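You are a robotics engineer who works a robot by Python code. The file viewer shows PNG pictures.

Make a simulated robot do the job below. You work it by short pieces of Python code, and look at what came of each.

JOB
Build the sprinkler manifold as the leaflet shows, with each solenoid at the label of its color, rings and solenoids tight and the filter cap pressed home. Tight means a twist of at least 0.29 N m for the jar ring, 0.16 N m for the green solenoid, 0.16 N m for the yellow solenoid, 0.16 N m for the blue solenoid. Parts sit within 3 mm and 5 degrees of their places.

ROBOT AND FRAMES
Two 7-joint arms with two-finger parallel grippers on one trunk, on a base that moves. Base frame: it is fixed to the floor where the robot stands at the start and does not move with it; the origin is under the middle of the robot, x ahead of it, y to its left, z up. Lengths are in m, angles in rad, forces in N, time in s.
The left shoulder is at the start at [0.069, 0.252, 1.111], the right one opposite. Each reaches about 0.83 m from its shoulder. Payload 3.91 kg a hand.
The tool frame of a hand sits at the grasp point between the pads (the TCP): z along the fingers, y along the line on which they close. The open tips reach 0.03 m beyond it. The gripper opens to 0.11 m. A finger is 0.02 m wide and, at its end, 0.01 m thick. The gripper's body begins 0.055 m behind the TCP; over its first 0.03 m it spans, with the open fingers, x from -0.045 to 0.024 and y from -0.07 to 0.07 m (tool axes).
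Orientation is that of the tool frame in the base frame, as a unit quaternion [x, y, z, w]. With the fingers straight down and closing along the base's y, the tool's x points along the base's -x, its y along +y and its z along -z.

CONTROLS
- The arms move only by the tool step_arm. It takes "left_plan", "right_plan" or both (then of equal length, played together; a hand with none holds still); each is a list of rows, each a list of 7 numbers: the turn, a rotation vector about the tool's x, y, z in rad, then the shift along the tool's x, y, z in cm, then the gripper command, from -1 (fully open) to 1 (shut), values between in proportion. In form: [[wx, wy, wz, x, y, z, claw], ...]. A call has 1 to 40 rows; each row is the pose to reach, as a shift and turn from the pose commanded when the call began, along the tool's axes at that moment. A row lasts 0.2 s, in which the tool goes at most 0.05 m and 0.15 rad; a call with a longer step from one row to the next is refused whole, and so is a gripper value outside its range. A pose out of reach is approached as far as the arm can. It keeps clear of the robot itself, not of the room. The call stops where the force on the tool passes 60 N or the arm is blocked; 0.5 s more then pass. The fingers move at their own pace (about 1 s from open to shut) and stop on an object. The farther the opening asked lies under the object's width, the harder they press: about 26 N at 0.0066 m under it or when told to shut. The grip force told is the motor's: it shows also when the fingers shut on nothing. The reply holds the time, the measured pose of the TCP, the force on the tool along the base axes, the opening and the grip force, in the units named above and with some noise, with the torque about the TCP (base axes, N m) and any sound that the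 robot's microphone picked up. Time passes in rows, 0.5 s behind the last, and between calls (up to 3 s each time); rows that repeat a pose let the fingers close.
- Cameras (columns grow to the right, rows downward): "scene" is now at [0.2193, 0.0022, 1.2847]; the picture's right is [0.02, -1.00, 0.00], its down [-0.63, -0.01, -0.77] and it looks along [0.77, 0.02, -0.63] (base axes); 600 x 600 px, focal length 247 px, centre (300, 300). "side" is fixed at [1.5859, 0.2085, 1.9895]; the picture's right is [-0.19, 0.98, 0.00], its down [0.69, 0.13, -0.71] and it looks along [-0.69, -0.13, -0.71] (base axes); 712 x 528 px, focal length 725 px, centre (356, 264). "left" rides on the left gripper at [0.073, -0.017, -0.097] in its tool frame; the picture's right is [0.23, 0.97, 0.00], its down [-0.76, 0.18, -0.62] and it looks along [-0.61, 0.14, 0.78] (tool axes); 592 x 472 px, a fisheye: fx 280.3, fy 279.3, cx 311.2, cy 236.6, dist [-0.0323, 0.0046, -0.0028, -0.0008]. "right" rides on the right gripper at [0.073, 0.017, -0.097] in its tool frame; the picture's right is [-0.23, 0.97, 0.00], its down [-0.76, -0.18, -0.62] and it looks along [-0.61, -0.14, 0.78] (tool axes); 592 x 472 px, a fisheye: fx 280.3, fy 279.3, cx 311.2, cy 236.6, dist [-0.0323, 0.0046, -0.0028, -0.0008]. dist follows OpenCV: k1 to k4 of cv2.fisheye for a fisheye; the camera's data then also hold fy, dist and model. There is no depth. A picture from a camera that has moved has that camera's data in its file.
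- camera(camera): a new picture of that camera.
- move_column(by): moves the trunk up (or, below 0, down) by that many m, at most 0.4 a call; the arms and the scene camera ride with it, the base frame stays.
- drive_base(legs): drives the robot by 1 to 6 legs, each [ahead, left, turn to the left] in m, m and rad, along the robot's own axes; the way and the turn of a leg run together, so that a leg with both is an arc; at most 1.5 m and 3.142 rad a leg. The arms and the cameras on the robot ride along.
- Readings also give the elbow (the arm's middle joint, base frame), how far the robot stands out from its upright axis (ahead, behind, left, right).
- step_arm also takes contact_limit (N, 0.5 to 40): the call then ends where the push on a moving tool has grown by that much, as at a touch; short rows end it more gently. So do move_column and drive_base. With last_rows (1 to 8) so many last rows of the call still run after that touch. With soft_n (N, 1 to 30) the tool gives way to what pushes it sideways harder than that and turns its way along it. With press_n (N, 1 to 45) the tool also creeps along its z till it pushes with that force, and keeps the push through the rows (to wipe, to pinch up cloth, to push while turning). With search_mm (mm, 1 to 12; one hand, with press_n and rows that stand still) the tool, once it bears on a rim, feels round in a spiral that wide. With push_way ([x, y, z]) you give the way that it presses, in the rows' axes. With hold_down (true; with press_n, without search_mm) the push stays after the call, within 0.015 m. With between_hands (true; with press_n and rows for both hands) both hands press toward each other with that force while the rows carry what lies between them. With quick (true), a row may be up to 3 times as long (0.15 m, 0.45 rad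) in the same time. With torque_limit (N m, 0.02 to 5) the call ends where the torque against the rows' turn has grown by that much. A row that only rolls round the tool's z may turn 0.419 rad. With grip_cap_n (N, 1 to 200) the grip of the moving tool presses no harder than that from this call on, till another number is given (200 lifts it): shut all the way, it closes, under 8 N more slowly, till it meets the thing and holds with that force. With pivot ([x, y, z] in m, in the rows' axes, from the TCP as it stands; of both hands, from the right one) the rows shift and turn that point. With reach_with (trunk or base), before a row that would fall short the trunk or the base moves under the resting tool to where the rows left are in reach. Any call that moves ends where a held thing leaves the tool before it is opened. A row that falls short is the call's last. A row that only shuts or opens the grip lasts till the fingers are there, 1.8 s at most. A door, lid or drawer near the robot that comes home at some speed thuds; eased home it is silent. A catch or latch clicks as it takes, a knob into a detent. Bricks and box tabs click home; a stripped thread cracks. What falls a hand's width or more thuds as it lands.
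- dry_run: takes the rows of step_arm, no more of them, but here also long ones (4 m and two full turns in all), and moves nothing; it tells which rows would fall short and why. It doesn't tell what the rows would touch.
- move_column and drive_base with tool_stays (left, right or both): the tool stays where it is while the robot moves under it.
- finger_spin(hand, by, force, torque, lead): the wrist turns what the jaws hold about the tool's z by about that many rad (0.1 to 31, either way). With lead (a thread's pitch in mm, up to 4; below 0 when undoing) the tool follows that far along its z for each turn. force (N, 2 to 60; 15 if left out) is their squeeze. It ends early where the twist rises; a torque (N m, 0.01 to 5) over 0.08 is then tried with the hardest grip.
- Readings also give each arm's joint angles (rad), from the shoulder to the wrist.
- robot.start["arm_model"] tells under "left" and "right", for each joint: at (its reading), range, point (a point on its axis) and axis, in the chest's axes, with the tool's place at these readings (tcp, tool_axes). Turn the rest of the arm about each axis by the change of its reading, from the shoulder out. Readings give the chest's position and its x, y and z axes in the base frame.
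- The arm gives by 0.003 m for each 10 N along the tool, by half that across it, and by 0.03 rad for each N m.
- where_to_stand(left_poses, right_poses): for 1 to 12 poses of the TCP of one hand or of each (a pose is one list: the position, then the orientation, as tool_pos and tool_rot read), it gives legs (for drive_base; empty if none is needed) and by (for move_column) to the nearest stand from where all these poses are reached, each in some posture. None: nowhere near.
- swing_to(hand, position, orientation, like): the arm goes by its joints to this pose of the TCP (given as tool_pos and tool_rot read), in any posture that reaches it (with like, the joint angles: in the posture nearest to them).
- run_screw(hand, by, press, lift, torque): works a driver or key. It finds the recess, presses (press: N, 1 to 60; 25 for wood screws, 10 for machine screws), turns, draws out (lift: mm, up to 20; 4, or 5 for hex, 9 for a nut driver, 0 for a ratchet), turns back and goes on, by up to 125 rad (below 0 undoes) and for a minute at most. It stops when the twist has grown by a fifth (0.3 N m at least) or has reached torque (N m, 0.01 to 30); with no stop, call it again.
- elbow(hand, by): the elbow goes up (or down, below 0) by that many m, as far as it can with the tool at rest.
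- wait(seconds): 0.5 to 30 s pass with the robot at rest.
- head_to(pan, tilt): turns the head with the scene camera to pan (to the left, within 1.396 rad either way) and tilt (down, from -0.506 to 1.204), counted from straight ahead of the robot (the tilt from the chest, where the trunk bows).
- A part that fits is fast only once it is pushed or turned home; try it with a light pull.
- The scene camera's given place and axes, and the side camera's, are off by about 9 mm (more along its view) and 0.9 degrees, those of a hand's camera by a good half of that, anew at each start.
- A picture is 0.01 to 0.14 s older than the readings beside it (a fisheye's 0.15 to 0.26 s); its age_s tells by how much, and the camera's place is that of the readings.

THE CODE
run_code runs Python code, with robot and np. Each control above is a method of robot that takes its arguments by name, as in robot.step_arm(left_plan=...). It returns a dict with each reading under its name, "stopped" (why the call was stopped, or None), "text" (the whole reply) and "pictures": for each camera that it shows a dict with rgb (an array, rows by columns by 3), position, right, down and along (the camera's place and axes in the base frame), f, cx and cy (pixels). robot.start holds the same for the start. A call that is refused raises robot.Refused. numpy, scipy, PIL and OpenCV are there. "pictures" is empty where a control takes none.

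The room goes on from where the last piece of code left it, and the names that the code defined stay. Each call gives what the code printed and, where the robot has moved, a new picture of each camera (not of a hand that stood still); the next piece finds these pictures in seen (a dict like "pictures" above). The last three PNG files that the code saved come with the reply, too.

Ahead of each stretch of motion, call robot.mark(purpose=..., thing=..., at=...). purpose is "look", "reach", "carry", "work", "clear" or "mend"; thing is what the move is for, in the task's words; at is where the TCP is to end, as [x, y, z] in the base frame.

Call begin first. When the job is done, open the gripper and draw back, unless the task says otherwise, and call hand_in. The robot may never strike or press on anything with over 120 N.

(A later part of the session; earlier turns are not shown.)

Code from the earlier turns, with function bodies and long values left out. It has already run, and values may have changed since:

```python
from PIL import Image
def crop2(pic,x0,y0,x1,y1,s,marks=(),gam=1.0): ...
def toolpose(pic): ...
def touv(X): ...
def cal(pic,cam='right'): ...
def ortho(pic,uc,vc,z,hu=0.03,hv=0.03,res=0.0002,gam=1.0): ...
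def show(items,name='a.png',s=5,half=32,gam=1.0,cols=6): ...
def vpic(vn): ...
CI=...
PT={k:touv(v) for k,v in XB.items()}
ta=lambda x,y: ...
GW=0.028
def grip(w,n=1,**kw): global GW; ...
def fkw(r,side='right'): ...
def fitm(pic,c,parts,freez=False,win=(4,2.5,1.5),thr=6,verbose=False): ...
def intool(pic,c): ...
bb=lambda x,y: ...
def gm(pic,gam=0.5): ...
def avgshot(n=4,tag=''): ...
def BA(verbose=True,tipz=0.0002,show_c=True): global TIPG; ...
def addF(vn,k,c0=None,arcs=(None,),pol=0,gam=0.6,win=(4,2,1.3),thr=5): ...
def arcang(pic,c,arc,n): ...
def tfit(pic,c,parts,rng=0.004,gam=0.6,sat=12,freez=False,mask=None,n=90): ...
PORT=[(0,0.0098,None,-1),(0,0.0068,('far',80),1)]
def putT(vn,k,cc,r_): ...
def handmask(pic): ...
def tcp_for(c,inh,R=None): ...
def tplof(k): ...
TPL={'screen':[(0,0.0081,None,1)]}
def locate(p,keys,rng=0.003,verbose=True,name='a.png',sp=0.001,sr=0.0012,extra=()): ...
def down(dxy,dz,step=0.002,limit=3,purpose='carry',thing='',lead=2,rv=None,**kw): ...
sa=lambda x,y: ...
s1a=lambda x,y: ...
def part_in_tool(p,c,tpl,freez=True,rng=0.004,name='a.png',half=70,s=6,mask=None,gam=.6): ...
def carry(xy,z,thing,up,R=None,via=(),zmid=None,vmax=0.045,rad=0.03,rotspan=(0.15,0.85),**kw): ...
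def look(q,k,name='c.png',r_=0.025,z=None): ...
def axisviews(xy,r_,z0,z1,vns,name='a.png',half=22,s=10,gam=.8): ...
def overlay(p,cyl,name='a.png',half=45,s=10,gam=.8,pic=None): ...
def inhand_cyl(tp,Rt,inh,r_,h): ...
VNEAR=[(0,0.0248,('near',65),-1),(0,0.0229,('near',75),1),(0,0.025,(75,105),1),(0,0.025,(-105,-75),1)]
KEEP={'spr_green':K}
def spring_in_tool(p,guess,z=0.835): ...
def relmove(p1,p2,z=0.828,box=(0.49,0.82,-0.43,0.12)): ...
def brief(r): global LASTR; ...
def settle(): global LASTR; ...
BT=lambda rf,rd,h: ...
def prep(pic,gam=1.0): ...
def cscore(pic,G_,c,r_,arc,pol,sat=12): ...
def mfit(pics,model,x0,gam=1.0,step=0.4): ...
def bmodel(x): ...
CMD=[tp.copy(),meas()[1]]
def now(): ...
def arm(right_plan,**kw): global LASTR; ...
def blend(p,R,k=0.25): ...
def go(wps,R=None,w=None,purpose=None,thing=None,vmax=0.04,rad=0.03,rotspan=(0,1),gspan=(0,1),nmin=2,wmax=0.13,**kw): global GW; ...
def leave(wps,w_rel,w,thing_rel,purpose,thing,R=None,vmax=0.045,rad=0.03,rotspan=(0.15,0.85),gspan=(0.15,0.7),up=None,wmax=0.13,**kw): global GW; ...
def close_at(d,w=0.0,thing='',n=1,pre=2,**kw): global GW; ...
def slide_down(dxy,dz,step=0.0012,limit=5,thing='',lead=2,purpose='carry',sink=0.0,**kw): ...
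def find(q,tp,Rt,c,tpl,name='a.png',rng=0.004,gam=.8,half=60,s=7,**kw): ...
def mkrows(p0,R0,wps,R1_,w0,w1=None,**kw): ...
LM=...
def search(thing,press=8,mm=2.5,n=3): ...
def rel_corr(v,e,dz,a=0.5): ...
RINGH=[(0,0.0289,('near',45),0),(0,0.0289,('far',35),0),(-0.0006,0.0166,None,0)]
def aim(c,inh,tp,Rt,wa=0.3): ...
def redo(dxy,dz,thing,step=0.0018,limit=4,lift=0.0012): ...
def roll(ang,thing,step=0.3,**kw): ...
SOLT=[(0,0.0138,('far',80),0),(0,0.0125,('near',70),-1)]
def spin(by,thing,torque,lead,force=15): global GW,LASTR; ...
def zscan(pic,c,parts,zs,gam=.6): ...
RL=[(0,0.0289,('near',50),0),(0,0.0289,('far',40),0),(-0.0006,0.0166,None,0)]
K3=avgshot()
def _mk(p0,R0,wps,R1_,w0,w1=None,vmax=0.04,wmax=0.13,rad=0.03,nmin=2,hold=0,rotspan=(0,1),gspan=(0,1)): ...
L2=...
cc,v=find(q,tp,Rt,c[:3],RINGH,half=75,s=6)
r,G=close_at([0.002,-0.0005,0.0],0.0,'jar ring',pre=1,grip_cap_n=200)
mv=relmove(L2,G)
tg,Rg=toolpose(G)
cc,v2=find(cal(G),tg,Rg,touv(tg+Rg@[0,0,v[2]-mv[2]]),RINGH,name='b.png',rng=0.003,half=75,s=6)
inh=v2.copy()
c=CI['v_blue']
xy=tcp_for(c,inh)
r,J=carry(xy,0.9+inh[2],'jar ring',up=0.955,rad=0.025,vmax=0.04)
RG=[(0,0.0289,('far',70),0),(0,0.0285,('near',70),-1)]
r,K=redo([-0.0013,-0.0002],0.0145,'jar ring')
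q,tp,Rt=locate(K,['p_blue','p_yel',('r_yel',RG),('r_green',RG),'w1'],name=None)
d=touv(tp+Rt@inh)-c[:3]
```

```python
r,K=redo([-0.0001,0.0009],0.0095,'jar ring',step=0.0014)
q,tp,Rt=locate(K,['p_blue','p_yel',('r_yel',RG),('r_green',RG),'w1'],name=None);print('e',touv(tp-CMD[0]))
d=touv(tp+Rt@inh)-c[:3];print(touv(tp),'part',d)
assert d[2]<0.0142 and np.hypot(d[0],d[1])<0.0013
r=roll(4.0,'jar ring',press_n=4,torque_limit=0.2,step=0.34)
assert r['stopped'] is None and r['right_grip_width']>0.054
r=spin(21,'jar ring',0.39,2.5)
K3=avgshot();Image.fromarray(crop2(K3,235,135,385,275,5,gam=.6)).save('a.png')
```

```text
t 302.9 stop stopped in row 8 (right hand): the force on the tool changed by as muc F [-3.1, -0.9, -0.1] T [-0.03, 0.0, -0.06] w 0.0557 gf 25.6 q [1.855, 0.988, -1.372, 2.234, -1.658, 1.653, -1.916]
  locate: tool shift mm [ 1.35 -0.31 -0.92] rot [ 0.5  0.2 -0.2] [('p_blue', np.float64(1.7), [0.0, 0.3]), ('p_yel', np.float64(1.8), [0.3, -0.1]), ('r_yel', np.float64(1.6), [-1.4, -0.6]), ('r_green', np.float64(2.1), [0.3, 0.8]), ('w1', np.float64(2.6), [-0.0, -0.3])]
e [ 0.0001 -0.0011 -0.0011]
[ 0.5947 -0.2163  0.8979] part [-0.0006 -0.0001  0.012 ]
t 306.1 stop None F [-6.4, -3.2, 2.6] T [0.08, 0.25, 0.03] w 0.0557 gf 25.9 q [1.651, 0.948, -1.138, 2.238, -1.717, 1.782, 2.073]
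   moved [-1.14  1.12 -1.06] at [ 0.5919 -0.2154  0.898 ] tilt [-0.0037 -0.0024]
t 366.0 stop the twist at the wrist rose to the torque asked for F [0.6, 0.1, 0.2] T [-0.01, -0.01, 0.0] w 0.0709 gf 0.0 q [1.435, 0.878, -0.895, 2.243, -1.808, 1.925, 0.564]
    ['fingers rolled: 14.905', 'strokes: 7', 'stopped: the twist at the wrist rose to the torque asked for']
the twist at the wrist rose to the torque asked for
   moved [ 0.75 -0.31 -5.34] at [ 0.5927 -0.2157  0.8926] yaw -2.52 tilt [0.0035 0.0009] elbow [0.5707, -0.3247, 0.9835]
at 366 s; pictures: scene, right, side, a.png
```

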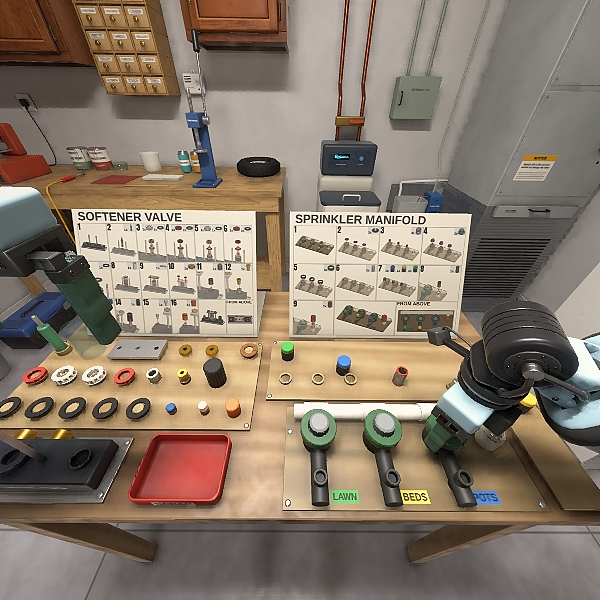

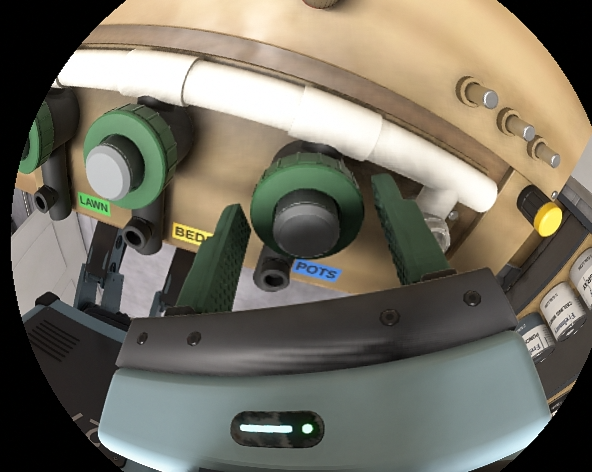

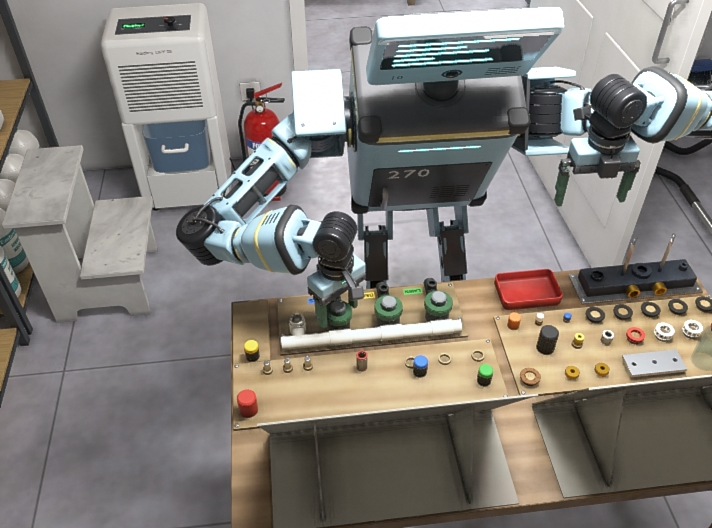

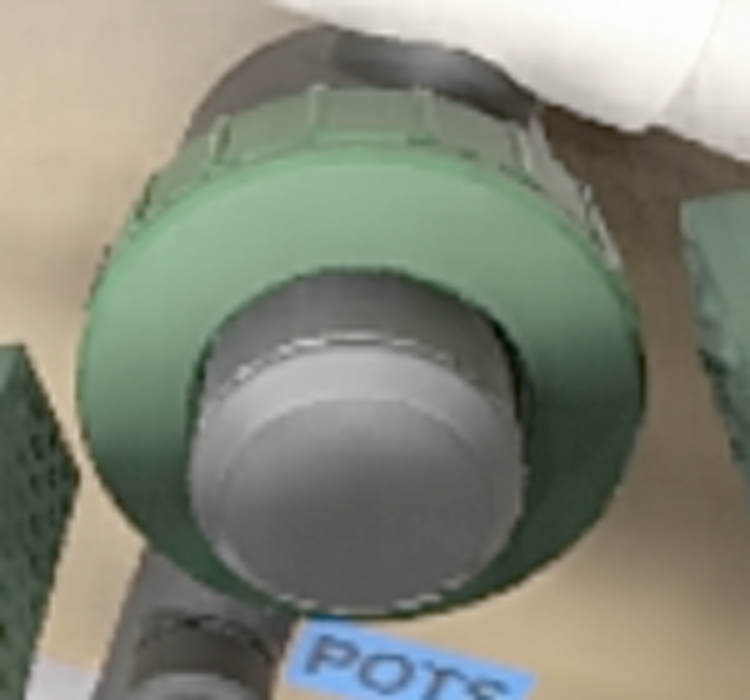

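```python
qa,_,_=locate(KEEP['r3'],[('ring3o',RL),'screen'],name=None,verbose=False)
qb_,_,_=locate(KEEP['s3'],['ring3o','ring2o'],name=None,verbose=False)
qc,_,_=locate(KEEP['r2'],[('ring2o',RL),'screen','ring3o'],name=None,verbose=False)
its=[]
for k in('pl1','pl2','pl3'):
    pm=lambda x:[([x[0],x[1],x[2]],x[3],None,0)]
    x,s_=mfit([qa,qb_,qc,vpic('B')],pm,[*PT[k],0.0052]);print(k,x,s_);CI[k]=list(x)
    for p_ in(qa,qb_,qc,vpic('B')): its.append((p_,[([x[0],x[1],0.84],0.0001),(x[:3],x[3]),([x[0],x[1],0.8315],0.006),([x[0],x[1],0.8315],0.0095),([x[0],x[1],0.827],0.0095)],None))
show(its,s=6,half=30,cols=4,gam=.8)
qy,_,_=locate(KEEP['ring_yel'],['p_yel','p_green','p_blue','w1'],name=None,verbose=False)
qz,_,_=locate(KEEP['ring_blue'],['p_blue','p_yel',('r_yel',RG),('r_green',RG),'w1'],name=None,verbose=False)
for p_,k in((qy,'p_green'),(qz,'p_yel'),(qy,'p_yel')):
    G_=prep(p_,.6);c=CI[k]
    b=max((cscore(p_,G_,[c[0],c[1],c[2]+dz],r_,('far',60),-1),dz,r_) for dz in np.arange(-.016,-.002,.00025) for r_ in np.arange(.005,.0075,.0001));print(k,'bottom',np.round(b,4))
    b=max((cscore(p_,G_,[c[0],c[1],c[2]+dz],r_,('near',70),0),dz,r_) for dz in(0,) for r_ in np.arange(.005,.0085,.0001));print(k,'near edge',np.round(b,4))
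Image.fromarray(np.hstack([ortho(p_,*CI[k][:3],0.018,0.018,0.00008,gam=.6) for p_,k in((qy,'p_green'),(qz,'p_yel'),(qy,'p_yel'))])).save('b.png')
```

```text
pl1 [ 0.6958 -0.2841  0.8527  0.0049] 1.9297407799465338
pl2 [ 0.697  -0.3243  0.8533  0.0049] 1.9639989175406212
pl3 [ 0.698  -0.3642  0.8538  0.0049] 1.7338290003332304
p_green bottom [ 0.9419 -0.0072  0.0062]
p_green near edge [0.7506 0.     0.007 ]
p_yel bottom [ 0.9157 -0.0072  0.0062]
p_yel near edge [0.7835 0.     0.0084]
p_yel bottom [ 0.8425 -0.0045  0.0059]
p_yel near edge [0.8321 0.     0.0074]
at 366 s; pictures: a.png, b.png
```

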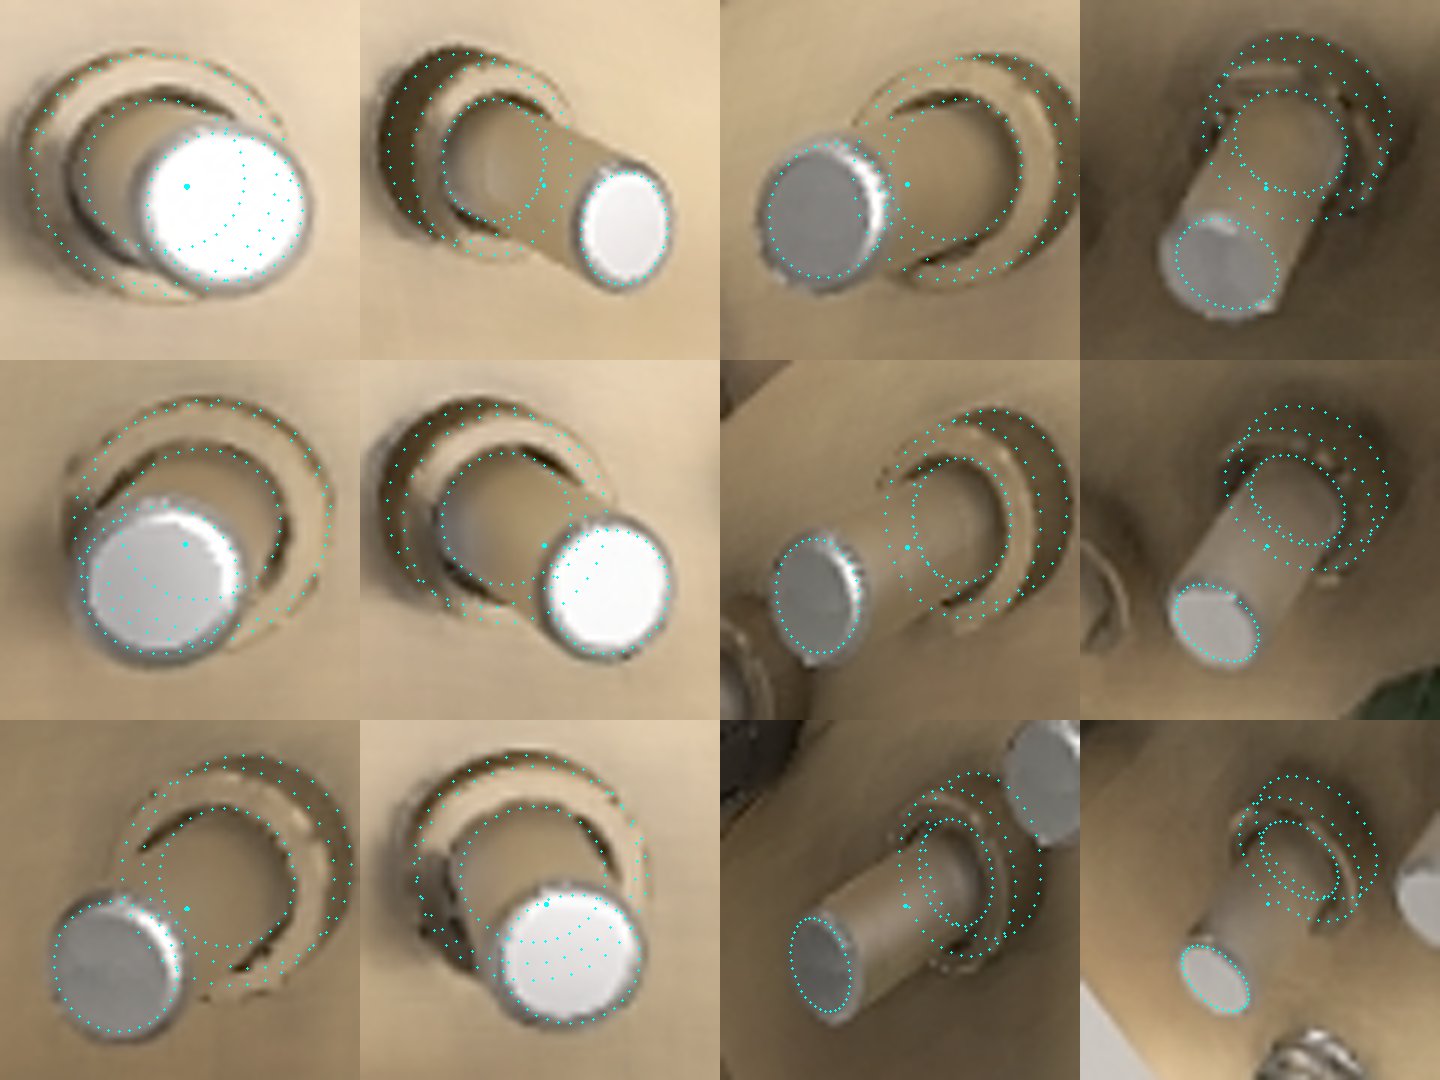

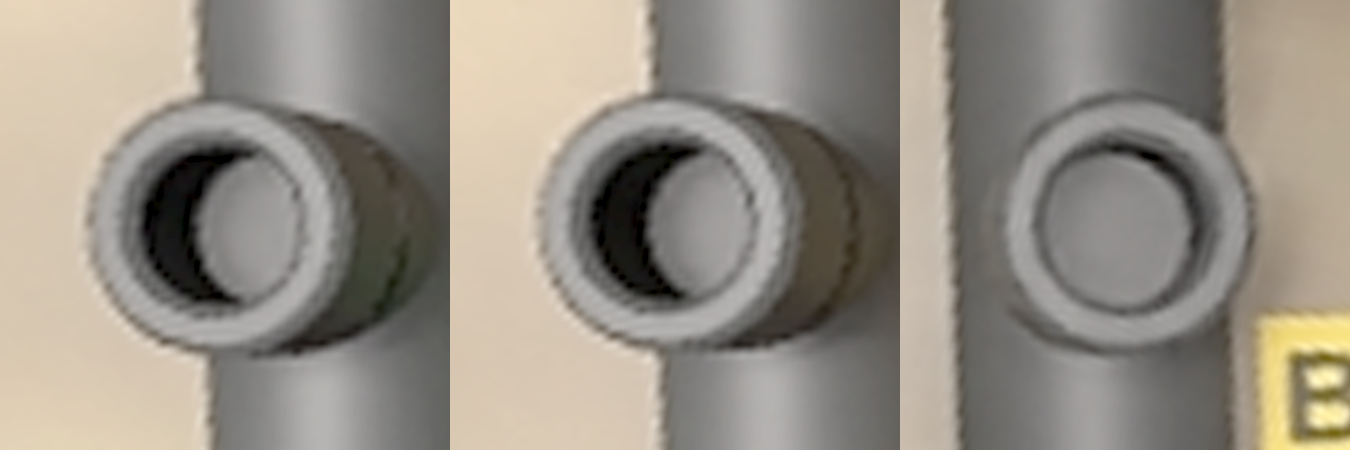

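```python
for k in('pl1','pl2','pl3'): CI[k][2]=0.8532;TPL[k]=[(0,0.0049,None,0),(-0.0008,0.0059,('far',70),0)]
c=CI['pl1']
r,L2=leave([[c[0],c[1],0.935],[c[0],c[1],0.872]],GW,0.026,'jar ring','reach','plunger',up=0.95,vmax=0.04,rotspan=(0.0,0.85),wmax=0.147,gspan=(0.27,0.6),rad=0.022);KEEP['pl1']=L2
TPL['soly']=SOLT
cc,it,s_=tfit(qb_,CI['soly'][:3],[(0,0.0138,('far',100),0)],gam=1);print(cc,s_);cc,it,s_=tfit(qa,CI['soly'][:3],SOLT,gam=1);print(cc,s_);CI['soly'][:3]=list(cc)
q,tp,Rt=locate(L2,['screen','pl2','pl3','soly','w3'],name='b.png');e=blend(tp,Rt,0.5)
cc,v=find(q,tp,Rt,c[:3],TPL['pl1'],half=40,s=10);print(r['right_elbow'])
```

```text
t 371.3 stop None F [0.1, -0.7, 0.1] T [-0.01, -0.03, -0.04] w 0.0258 gf 0.0 q [1.758, 0.963, -1.274, 1.822, -1.744, 1.641, -2.314]
[ 0.6589 -0.3955  0.86  ] 1.6772185796695458
[ 0.6586 -0.3973  0.86  ] 1.4866156443234042
  locate: tool shift mm [ 0.25 -0.63 -1.75] rot [-0.  -4.7  0.2] [('screen', np.float64(2.9), [-0.0, 1.2]), ('pl2', np.float64(1.0), [1.5, -0.1]), ('pl3', np.float64(1.1), [-0.0, 0.3]), ('soly', np.float64(1.3), [-0.7, -1.3]), ('w3', np.float64(2.6), [-1.3, -0.3])]
   true-cmd mm [ 0.42 -0.26 -0.69] mrad [ 3.6 -2.7  1.9]
   part [ 0.696  -0.2846  0.8532] in tool mm [ 0.28 -0.14 18.11] score 1.29
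[0.5865, -0.3369, 1.0458]
at 372 s; pictures: scene, right, side, b.png, a.png
```

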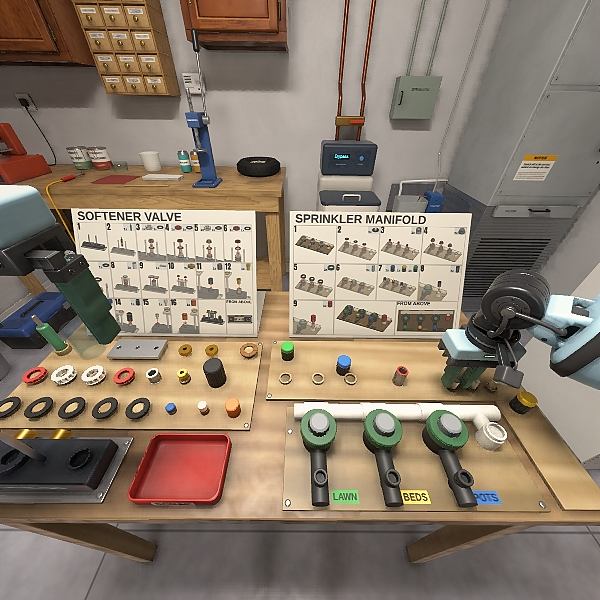

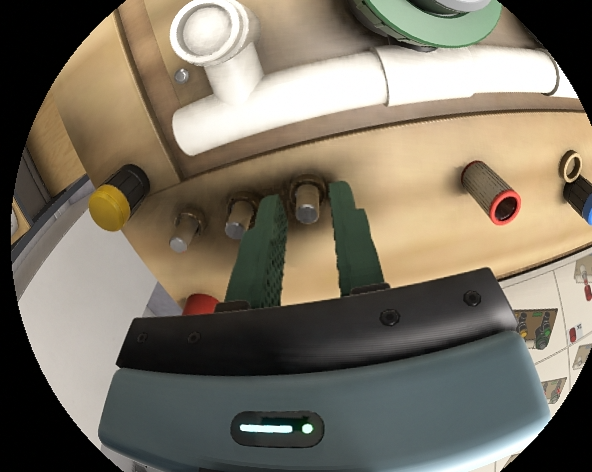

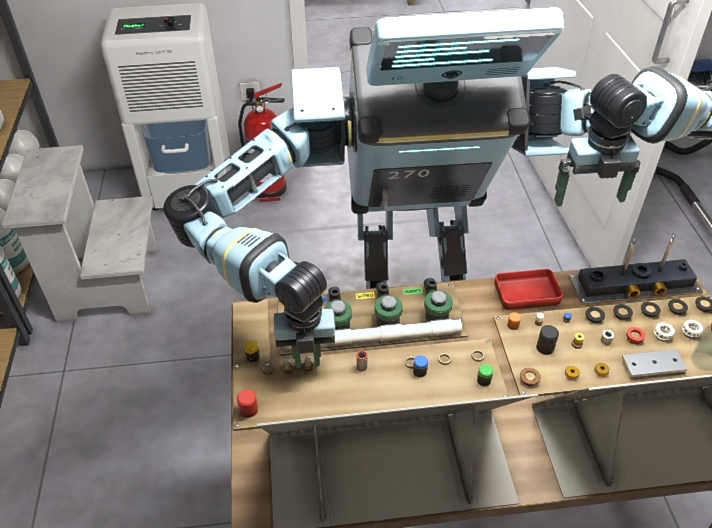

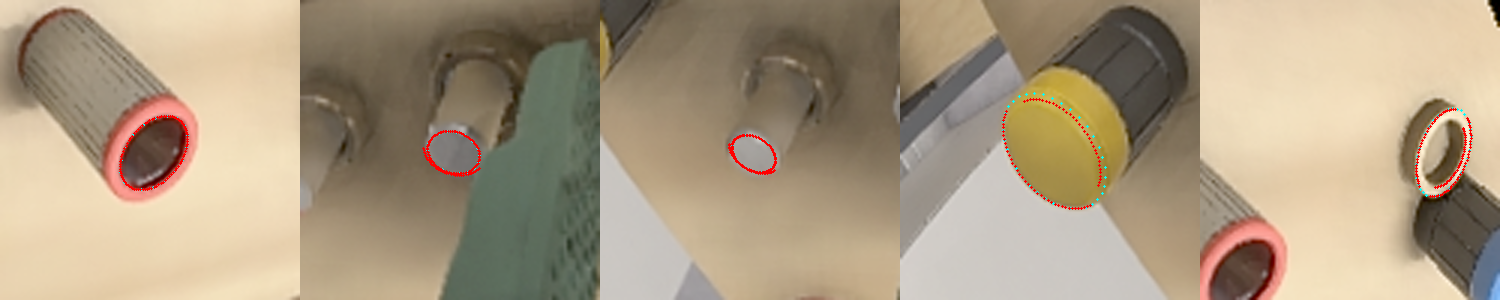

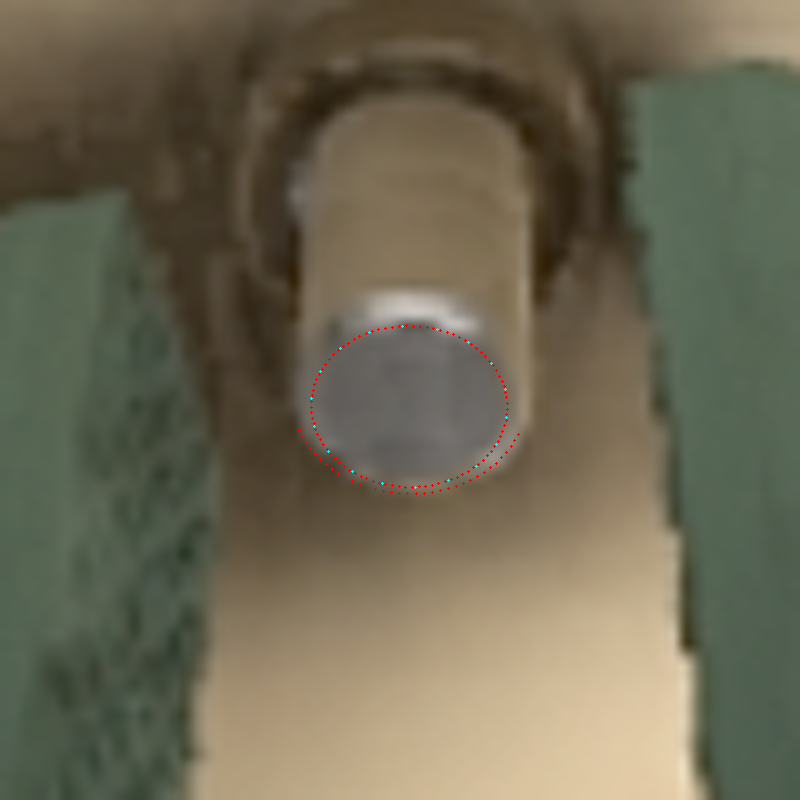

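```python
r,G=close_at([0,0,0],0.0,'plunger',pre=0,grip_cap_n=15)
assert 0.009<r['right_grip_width']<0.0135
mv=relmove(L2,G);tg,Rg=toolpose(G)
cc,v2=find(cal(G),tg,Rg,touv(tg+Rg@[0,0,v[2]-mv[2]]),TPL['pl1'],name='b.png',rng=0.002,half=40,s=10)
PL=0.0265;inh=np.array([v2[0],-0.0001,v2[2]+PL]);print(inh,v-mv)
c=CI['p_green'];xy=tcp_for(c,inh)
r,J=carry(xy,c[2]+inh[2]+0.006,'plunger',up=0.955,rad=0.03,vmax=0.045);KEEP['pl_green']=J
CI['r_blue']=[*CI['v_blue'][:2],0.8742,0.0289]
PNEAR=[(0,0.0098,('near',100),-1),(0,0.0073,('near',70),1)]
q,tp,Rt=locate(J,[('p_green',PNEAR),'p_yel','p_blue']);e=blend(tp,Rt,0.0)
print(touv(tp),'part',touv(tp+Rt@inh)-c[:3],'cmd part',touv(CMD[0]+CMD[1]@inh)-c[:3])
overlay(J,inhand_cyl(tp,Rt,inh,0.006,PL)+[(c[:3],0.0098),(c[:3],0.0073)],pic=q,name='c.png',half=40,s=11,gam=.55)
```

```text
t 373.1 stop None F [0.3, 0.3, -0.4] T [0.0, -0.01, -0.01] w 0.0109 gf 13.4 q [1.758, 0.963, -1.272, 1.822, -1.744, 1.641, -2.316]
   relmove [-0.08 -0.69 -0.29] n 152 res 0.34
   part [ 0.6943 -0.2859  0.8536] in tool mm [ 0.25 -0.69 18.39] score 1.23
[ 0.0002 -0.0001  0.0449] [0.0004 0.0006 0.0184]
t 376.3 stop None F [0.6, 0.1, -0.1] T [0.0, 0.05, 0.02] w 0.0109 gf 13.7 q [1.977, 0.319, -1.491, 2.201, -1.627, 1.669, -1.264]
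  locate: tool shift mm [-1.2   3.57  2.11] rot [ 0.1 -0.4  2.8] [('p_green', np.float64(0.5), [0.2, 5.1]), ('p_yel', np.float64(0.3), [-0.0, -1.7]), ('p_blue', np.float64(0.4), [-0.3, -0.1])]
   true-cmd mm [-3.71  2.45  2.29] mrad [-1.7 -0.7 -4.6]
[ 0.5196 -0.006   0.9136] part [-0.0037  0.0025  0.0083] cmd part [ 0.    -0.     0.006]
at 377 s; pictures: scene, right, side, b.png, a.png, c.png
```

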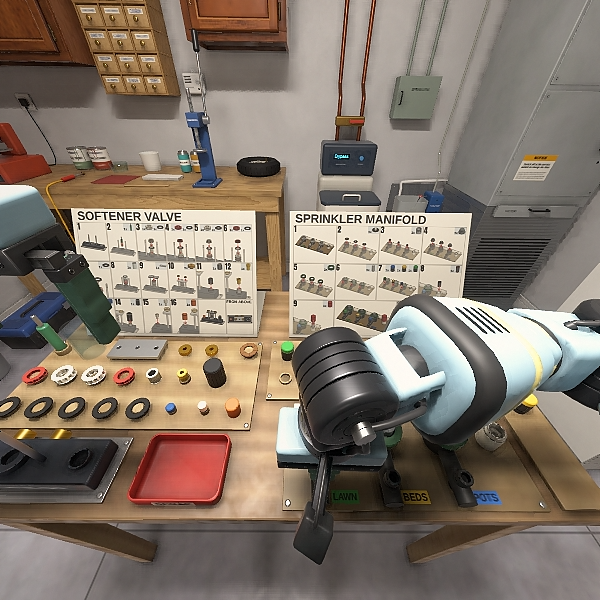

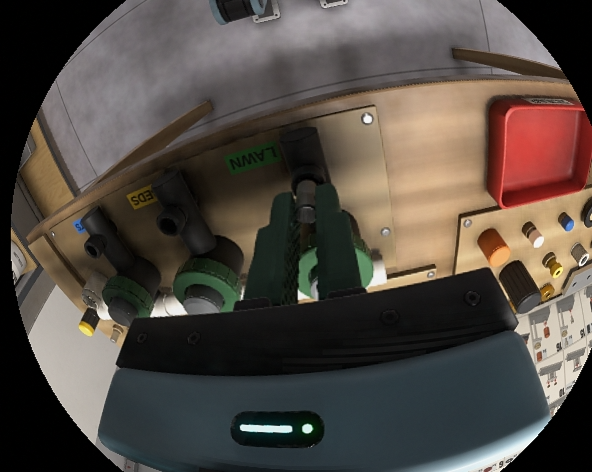

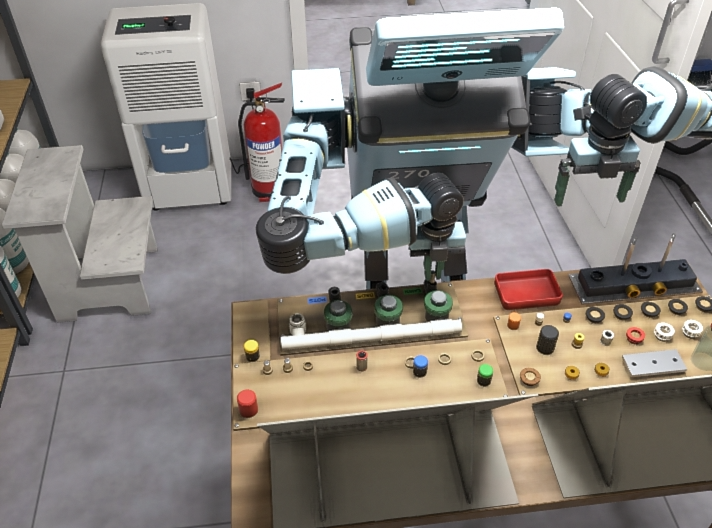

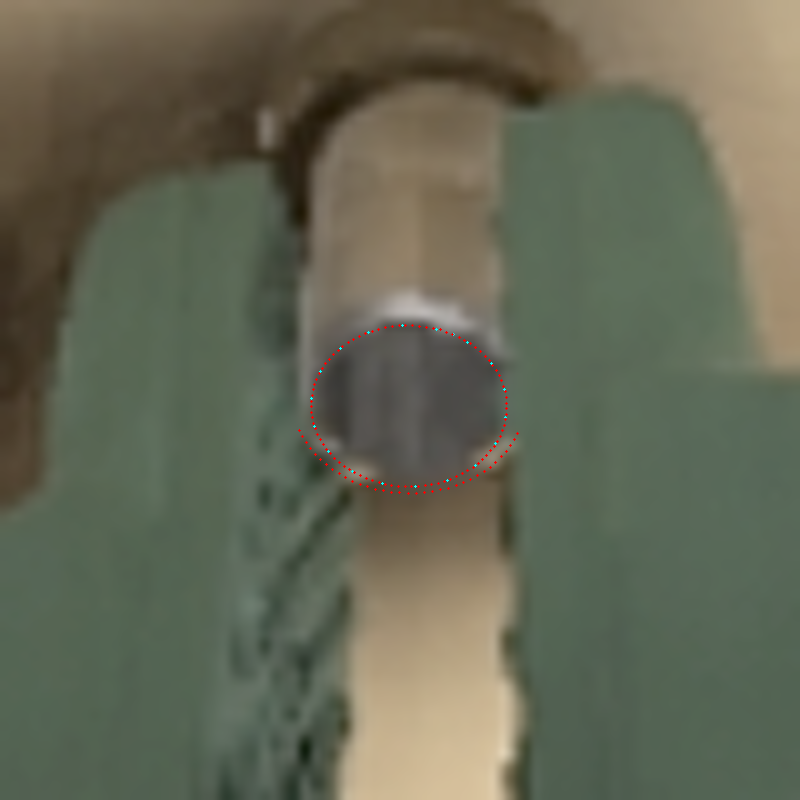

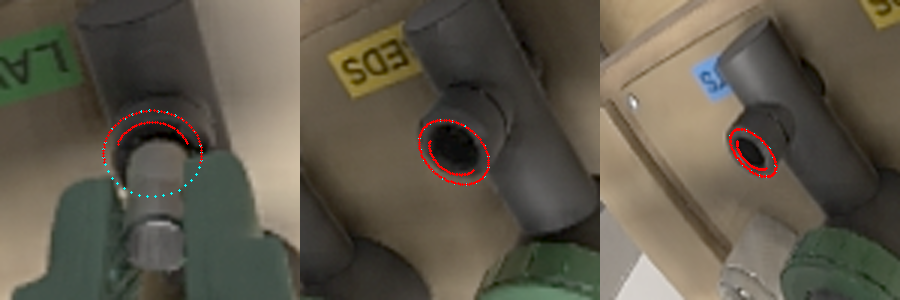

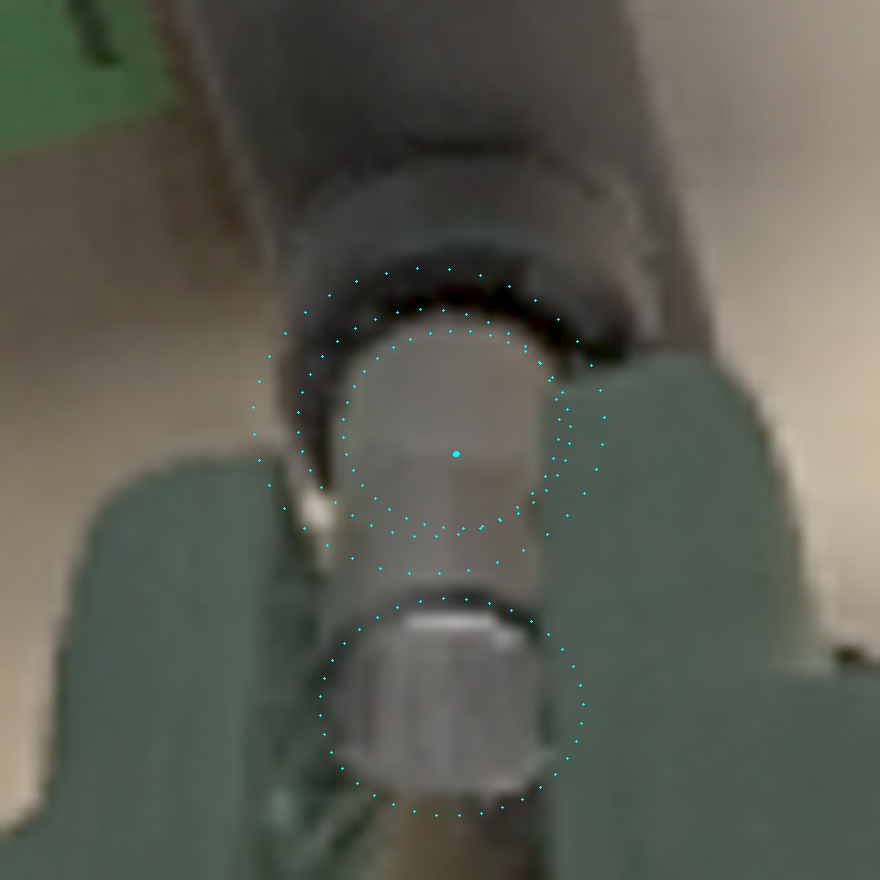

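```python
REF={}
for k,l in[('spr_green',['p_green',('v_green',VNEAR),'p_yel','p_blue']),('bon_green',LM['v_green']),('spr_yel',LM['v_yel']),('bon_yel',LM['v_yel']),('spr_blue',LM['v_blue']),('bon_blue',LM['v_blue'])]:
    REF[k]=locate(KEEP[k],l,name=None,verbose=False)[0]
REF['H']=vpic('H');REF['I']=vpic('I')
ims=[ortho(REF[k],0.52,-0.15,0.8235,0.035,0.22,0.0003) for k in('bon_green','bon_yel','bon_blue')]+[ortho(cal(J),0.52,-0.15,0.8235,0.035,0.22,0.0003,gam=.6)]
Image.fromarray(np.vstack(ims)).save('a.png')
```

```text
at 377 s; pictures: a.png
```

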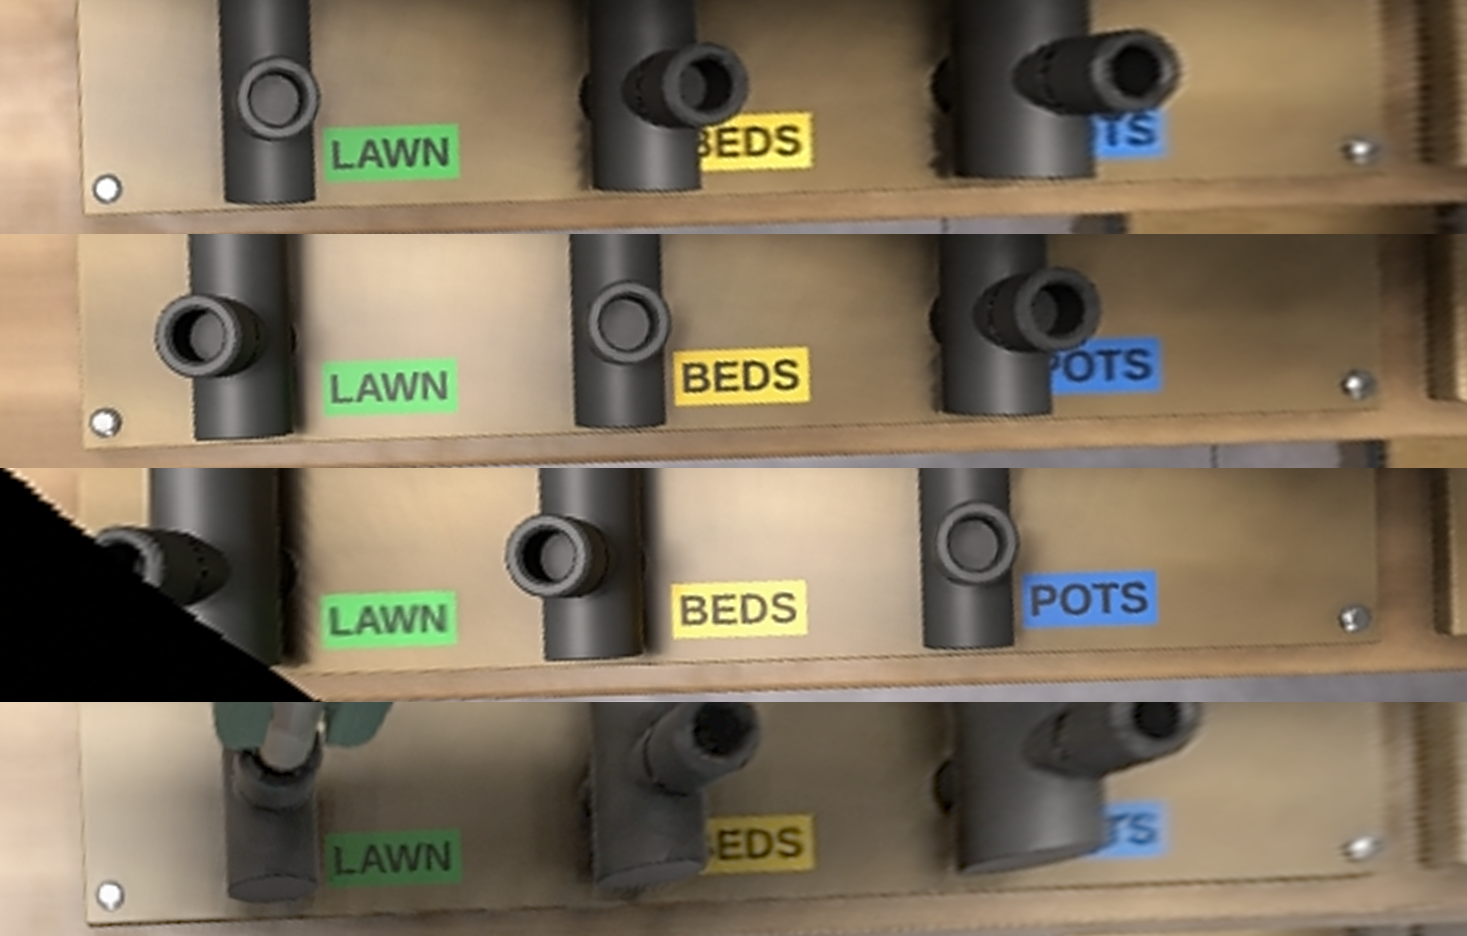

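```python
print({k:np.round(v,4).tolist() for k,v in CI.items()})
print(PT)
print(SOLT, PORT, TPL)
Image.fromarray(crop2(J,0,0,592,472,2,gam=.6)).save('a.png')
tp,Rt=toolpose(J)
overlay(J,inhand_cyl(tp,Rt,inh,0.006,0.0265)+[(CI['p_green'][:3],0.0064),(CI['p_green'][:3],0.010)],name='b.png',half=45,s=10,gam=.5)
print(touv(tp),touv(CMD[0]))
```

```text
{'ring2o': [0.7796, -0.242, 0.8422, 0.0289], 'ring2i': [0.7801, -0.2419, 0.8415, 0.0166], 'ring1o': [0.7029, -0.0073, 0.8421, 0.0288], 'ring1i': [0.703, -0.0069, 0.8414, 0.0166], 'ring3o': [0.7547, -0.3239, 0.8421, 0.0289], 'ring3i': [0.7551, -0.3242, 0.8415, 0.0165], 'screen': [0.7066, -0.1776, 0.8651, 0.0081], 'wood': [0.7066, -0.0796, 0.827, 0.0113], 'dia3': [0.7062, -0.2264, 0.8344, 0.0217], 'dia2': [0.7697, -0.1406, 0.8345, 0.0216], 'dia1': [0.7016, 0.0569, 0.8345, 0.0217], 'solb': [0.73, -0.0666, 0.86, 0.0138], 'soly': [0.6586, -0.3973, 0.86, 0.0138], 'solg': [0.7642, 0.0585, 0.86, 0.0138], 'v_green': [0.5881, -0.0066, 0.8689, 0.0249], 'p_green': [0.523, -0.0086, 0.8605, 0.0098], 'v_yel': [0.5914, -0.1117, 0.8689, 0.0249], 'p_yel': [0.5263, -0.1137, 0.8604, 0.0098], 'v_blue': [0.5948, -0.2162, 0.8688, 0.0249], 'p_blue': [0.5296, -0.2184, 0.8606, 0.0098], 'filt_i': [0.597, -0.3014, 0.859, 0.0122], 'w1': [0.7025, 0.0577, 0.8305, 0.0133], 'w2': [0.7069, -0.0114, 0.8305, 0.0133], 'w3': [0.7067, -0.0796, 0.8305, 0.0133], 'r_yel': [0.5914, -0.1117, 0.8742, 0.0289], 'r_green': [0.5881, -0.0066, 0.8742, 0.0289], 'pl1': [0.6958, -0.2841, 0.8532, 0.0049], 'pl2': [0.697, -0.3243, 0.8532, 0.0049], 'pl3': [0.698, -0.3642, 0.8532, 0.0049], 'r_blue': [0.5948, -0.2162, 0.8742, 0.0289]}
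{'dia1': array([0.702 , 0.0575, 0.8465]), 'dia2': array([ 0.7693, -0.1405,  0.8457]), 'dia3': array([ 0.7062, -0.2264,  0.845 ]), 'filt': array([ 0.597 , -0.3015,  0.86  ]), 'p_blue': array([ 0.5286, -0.2186,  0.86  ]), 'p_green': array([ 0.5222, -0.0086,  0.8607]), 'p_yel': array([ 0.5256, -0.1135,  0.8605]), 'pl1': array([ 0.6957, -0.2847,  0.8529]), 'pl2': array([ 0.6969, -0.3245,  0.8531]), 'pl3': array([ 0.6981, -0.3648,  0.853 ]), 'ring1': array([ 0.702 , -0.0072,  0.8424]), 'ring2': array([ 0.7788, -0.2413,  0.8414]), 'ring3': array([ 0.7541, -0.3236,  0.8409]), 'scr1': array([0.5985, 0.0412, 0.8239]), 'scr2': array([ 0.51  , -0.3362,  0.8239]), 'scr3': array([0.6649, 0.0868, 0.8244]), 'scr4': array([0.8022, 0.0909, 0.8259]), 'scr5': array([0.4987, 0.0383, 0.8233]), 'screen': array([ 0.7063, -0.1775,  0.8645]), 'solb': array([ 0.7294, -0.0643,  0.8606]), 'solg': array([0.762 , 0.0567, 0.861 ]), 'soly': array([ 0.6589, -0.3944,  0.8603]), 'v_blue': array([ 0.5943, -0.2161,  0.867 ]), 'v_green': array([ 0.588 , -0.0067,  0.8657]), 'v_yel': array([ 0.5907, -0.1114,  0.8676]), 'wood': array([ 0.7068, -0.0786,  0.8302])}
[(0, 0.0138, ('far', 80), 0), (0, 0.0125, ('near', 70), -1)] [(0, 0.0098, None, -1), (0, 0.0068, ('far', 80), 1)] {'screen': [(0, 0.0081, None, 1)], 'w1': [(0, 0.0133, ('far', 75), 0), (0, 0.013, ('near', 70), -1), (0, 0.0103, ('far', 70), 1)], 'w2': [(0, 0.0133, ('far', 75), 0), (0, 0.013, ('near', 70), -1), (0, 0.0103, ('far', 70), 1)], 'w3': [(0, 0.0133, ('far', 75), 0), (0, 0.013, ('near', 70), -1), (0, 0.0103, ('far', 70), 1)], 'solb': [(0, 0.0138, ('far', 80), 0), (0, 0.0125, ('near', 70), -1)], 'solg': [(0, 0.0138, ('far', 80), 0), (0, 0.0125, ('near', 70), -1)], 'pl1': [(0, 0.0049, None, 0), (-0.0008, 0.0059, ('far', 70), 0)], 'pl2': [(0, 0.0049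, None, 0), (-0.0008, 0.0059, ('far', 70), 0)], 'pl3': [(0, 0.0049, None, 0), (-0.0008, 0.0059, ('far', 70), 0)], 'soly': [(0, 0.0138, ('far', 80), 0), (0, 0.0125, ('near', 70), -1)]}
[ 0.5208 -0.0096  0.9115] [ 0.5233 -0.0085  0.9114]
at 377 s; pictures: a.png, b.png
```

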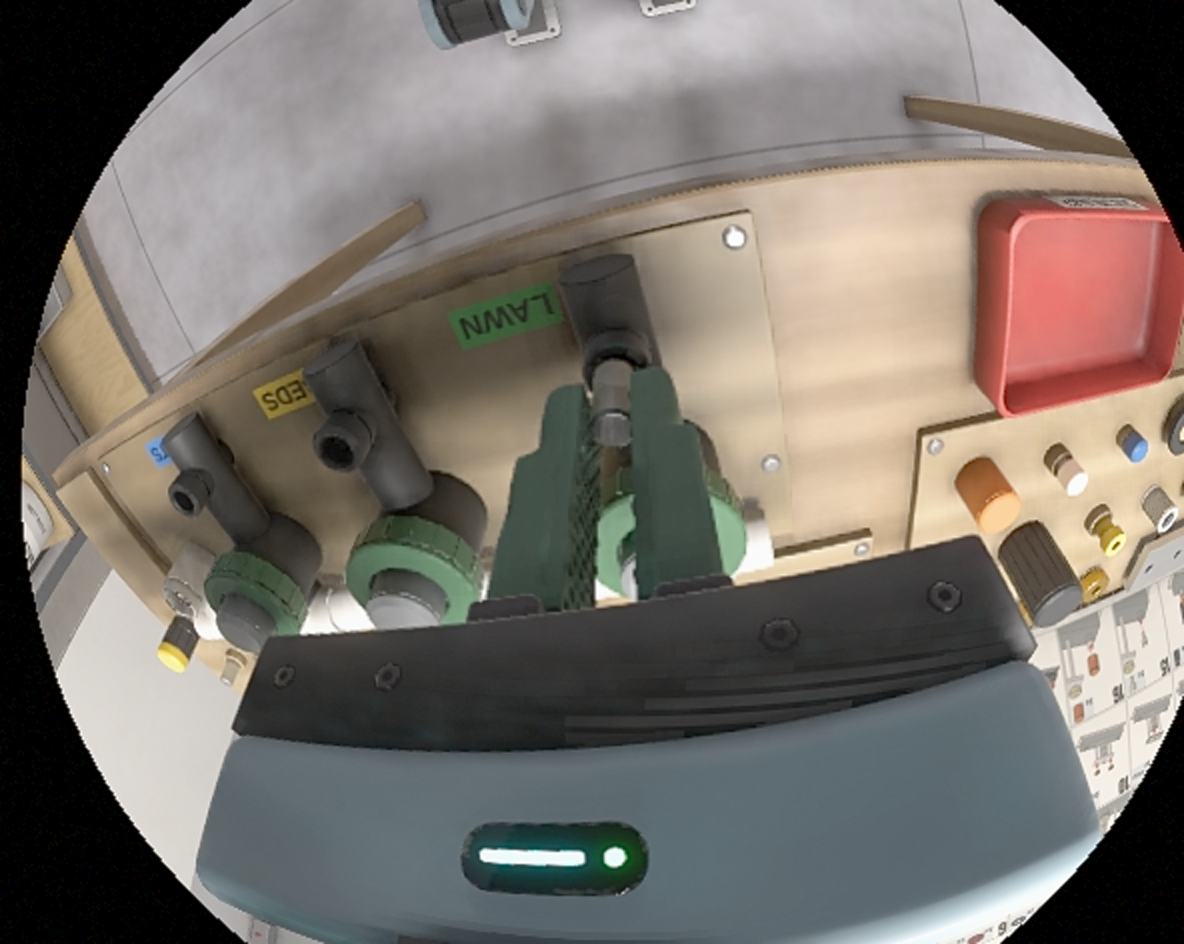

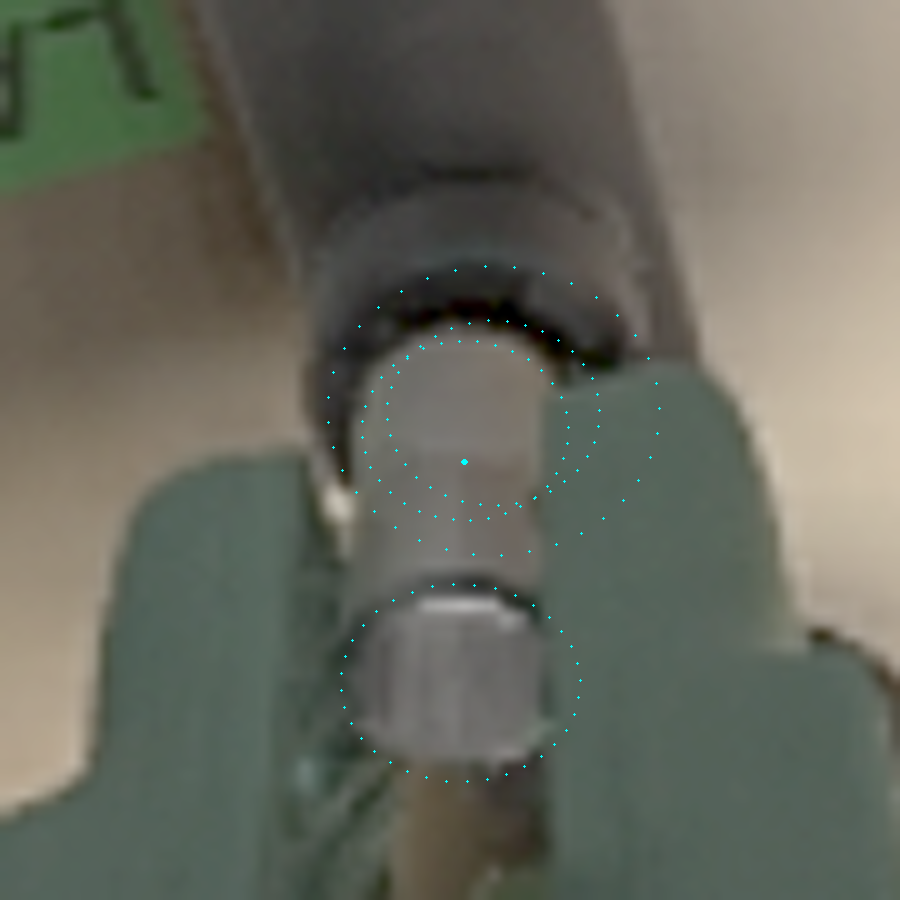

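```python
r,p=slide_down([0.0,0.0003],0.0150,step=0.0015,limit=4,thing='plunger',lead=1,sink=0.0015)
tp,Rt=toolpose(p);print(touv(tp),touv(CMD[0]),'bottom',touv(tp+Rt@inh))
overlay(p,inhand_cyl(tp,Rt,inh,0.006,0.0265)+[(CI['p_green'][:3],0.0064),(CI['p_green'][:3],0.010)],name='b.png',half=45,s=10,gam=.5)
```

```text
t 378.4 stop stopped in row 5 (right hand): the force on the tool changed by as muc F [-0.3, 0.6, 1.1] T [0.0, 0.03, -0.01] w 0.0109 gf 13.2 q [1.97, 0.323, -1.496, 2.203, -1.635, 1.665, -1.276]
[ 0.5206 -0.0091  0.9083] [ 0.5233 -0.0082  0.9082] bottom [ 0.5204 -0.0091  0.8634]
at 378 s; pictures: scene, right, side, b.png
```

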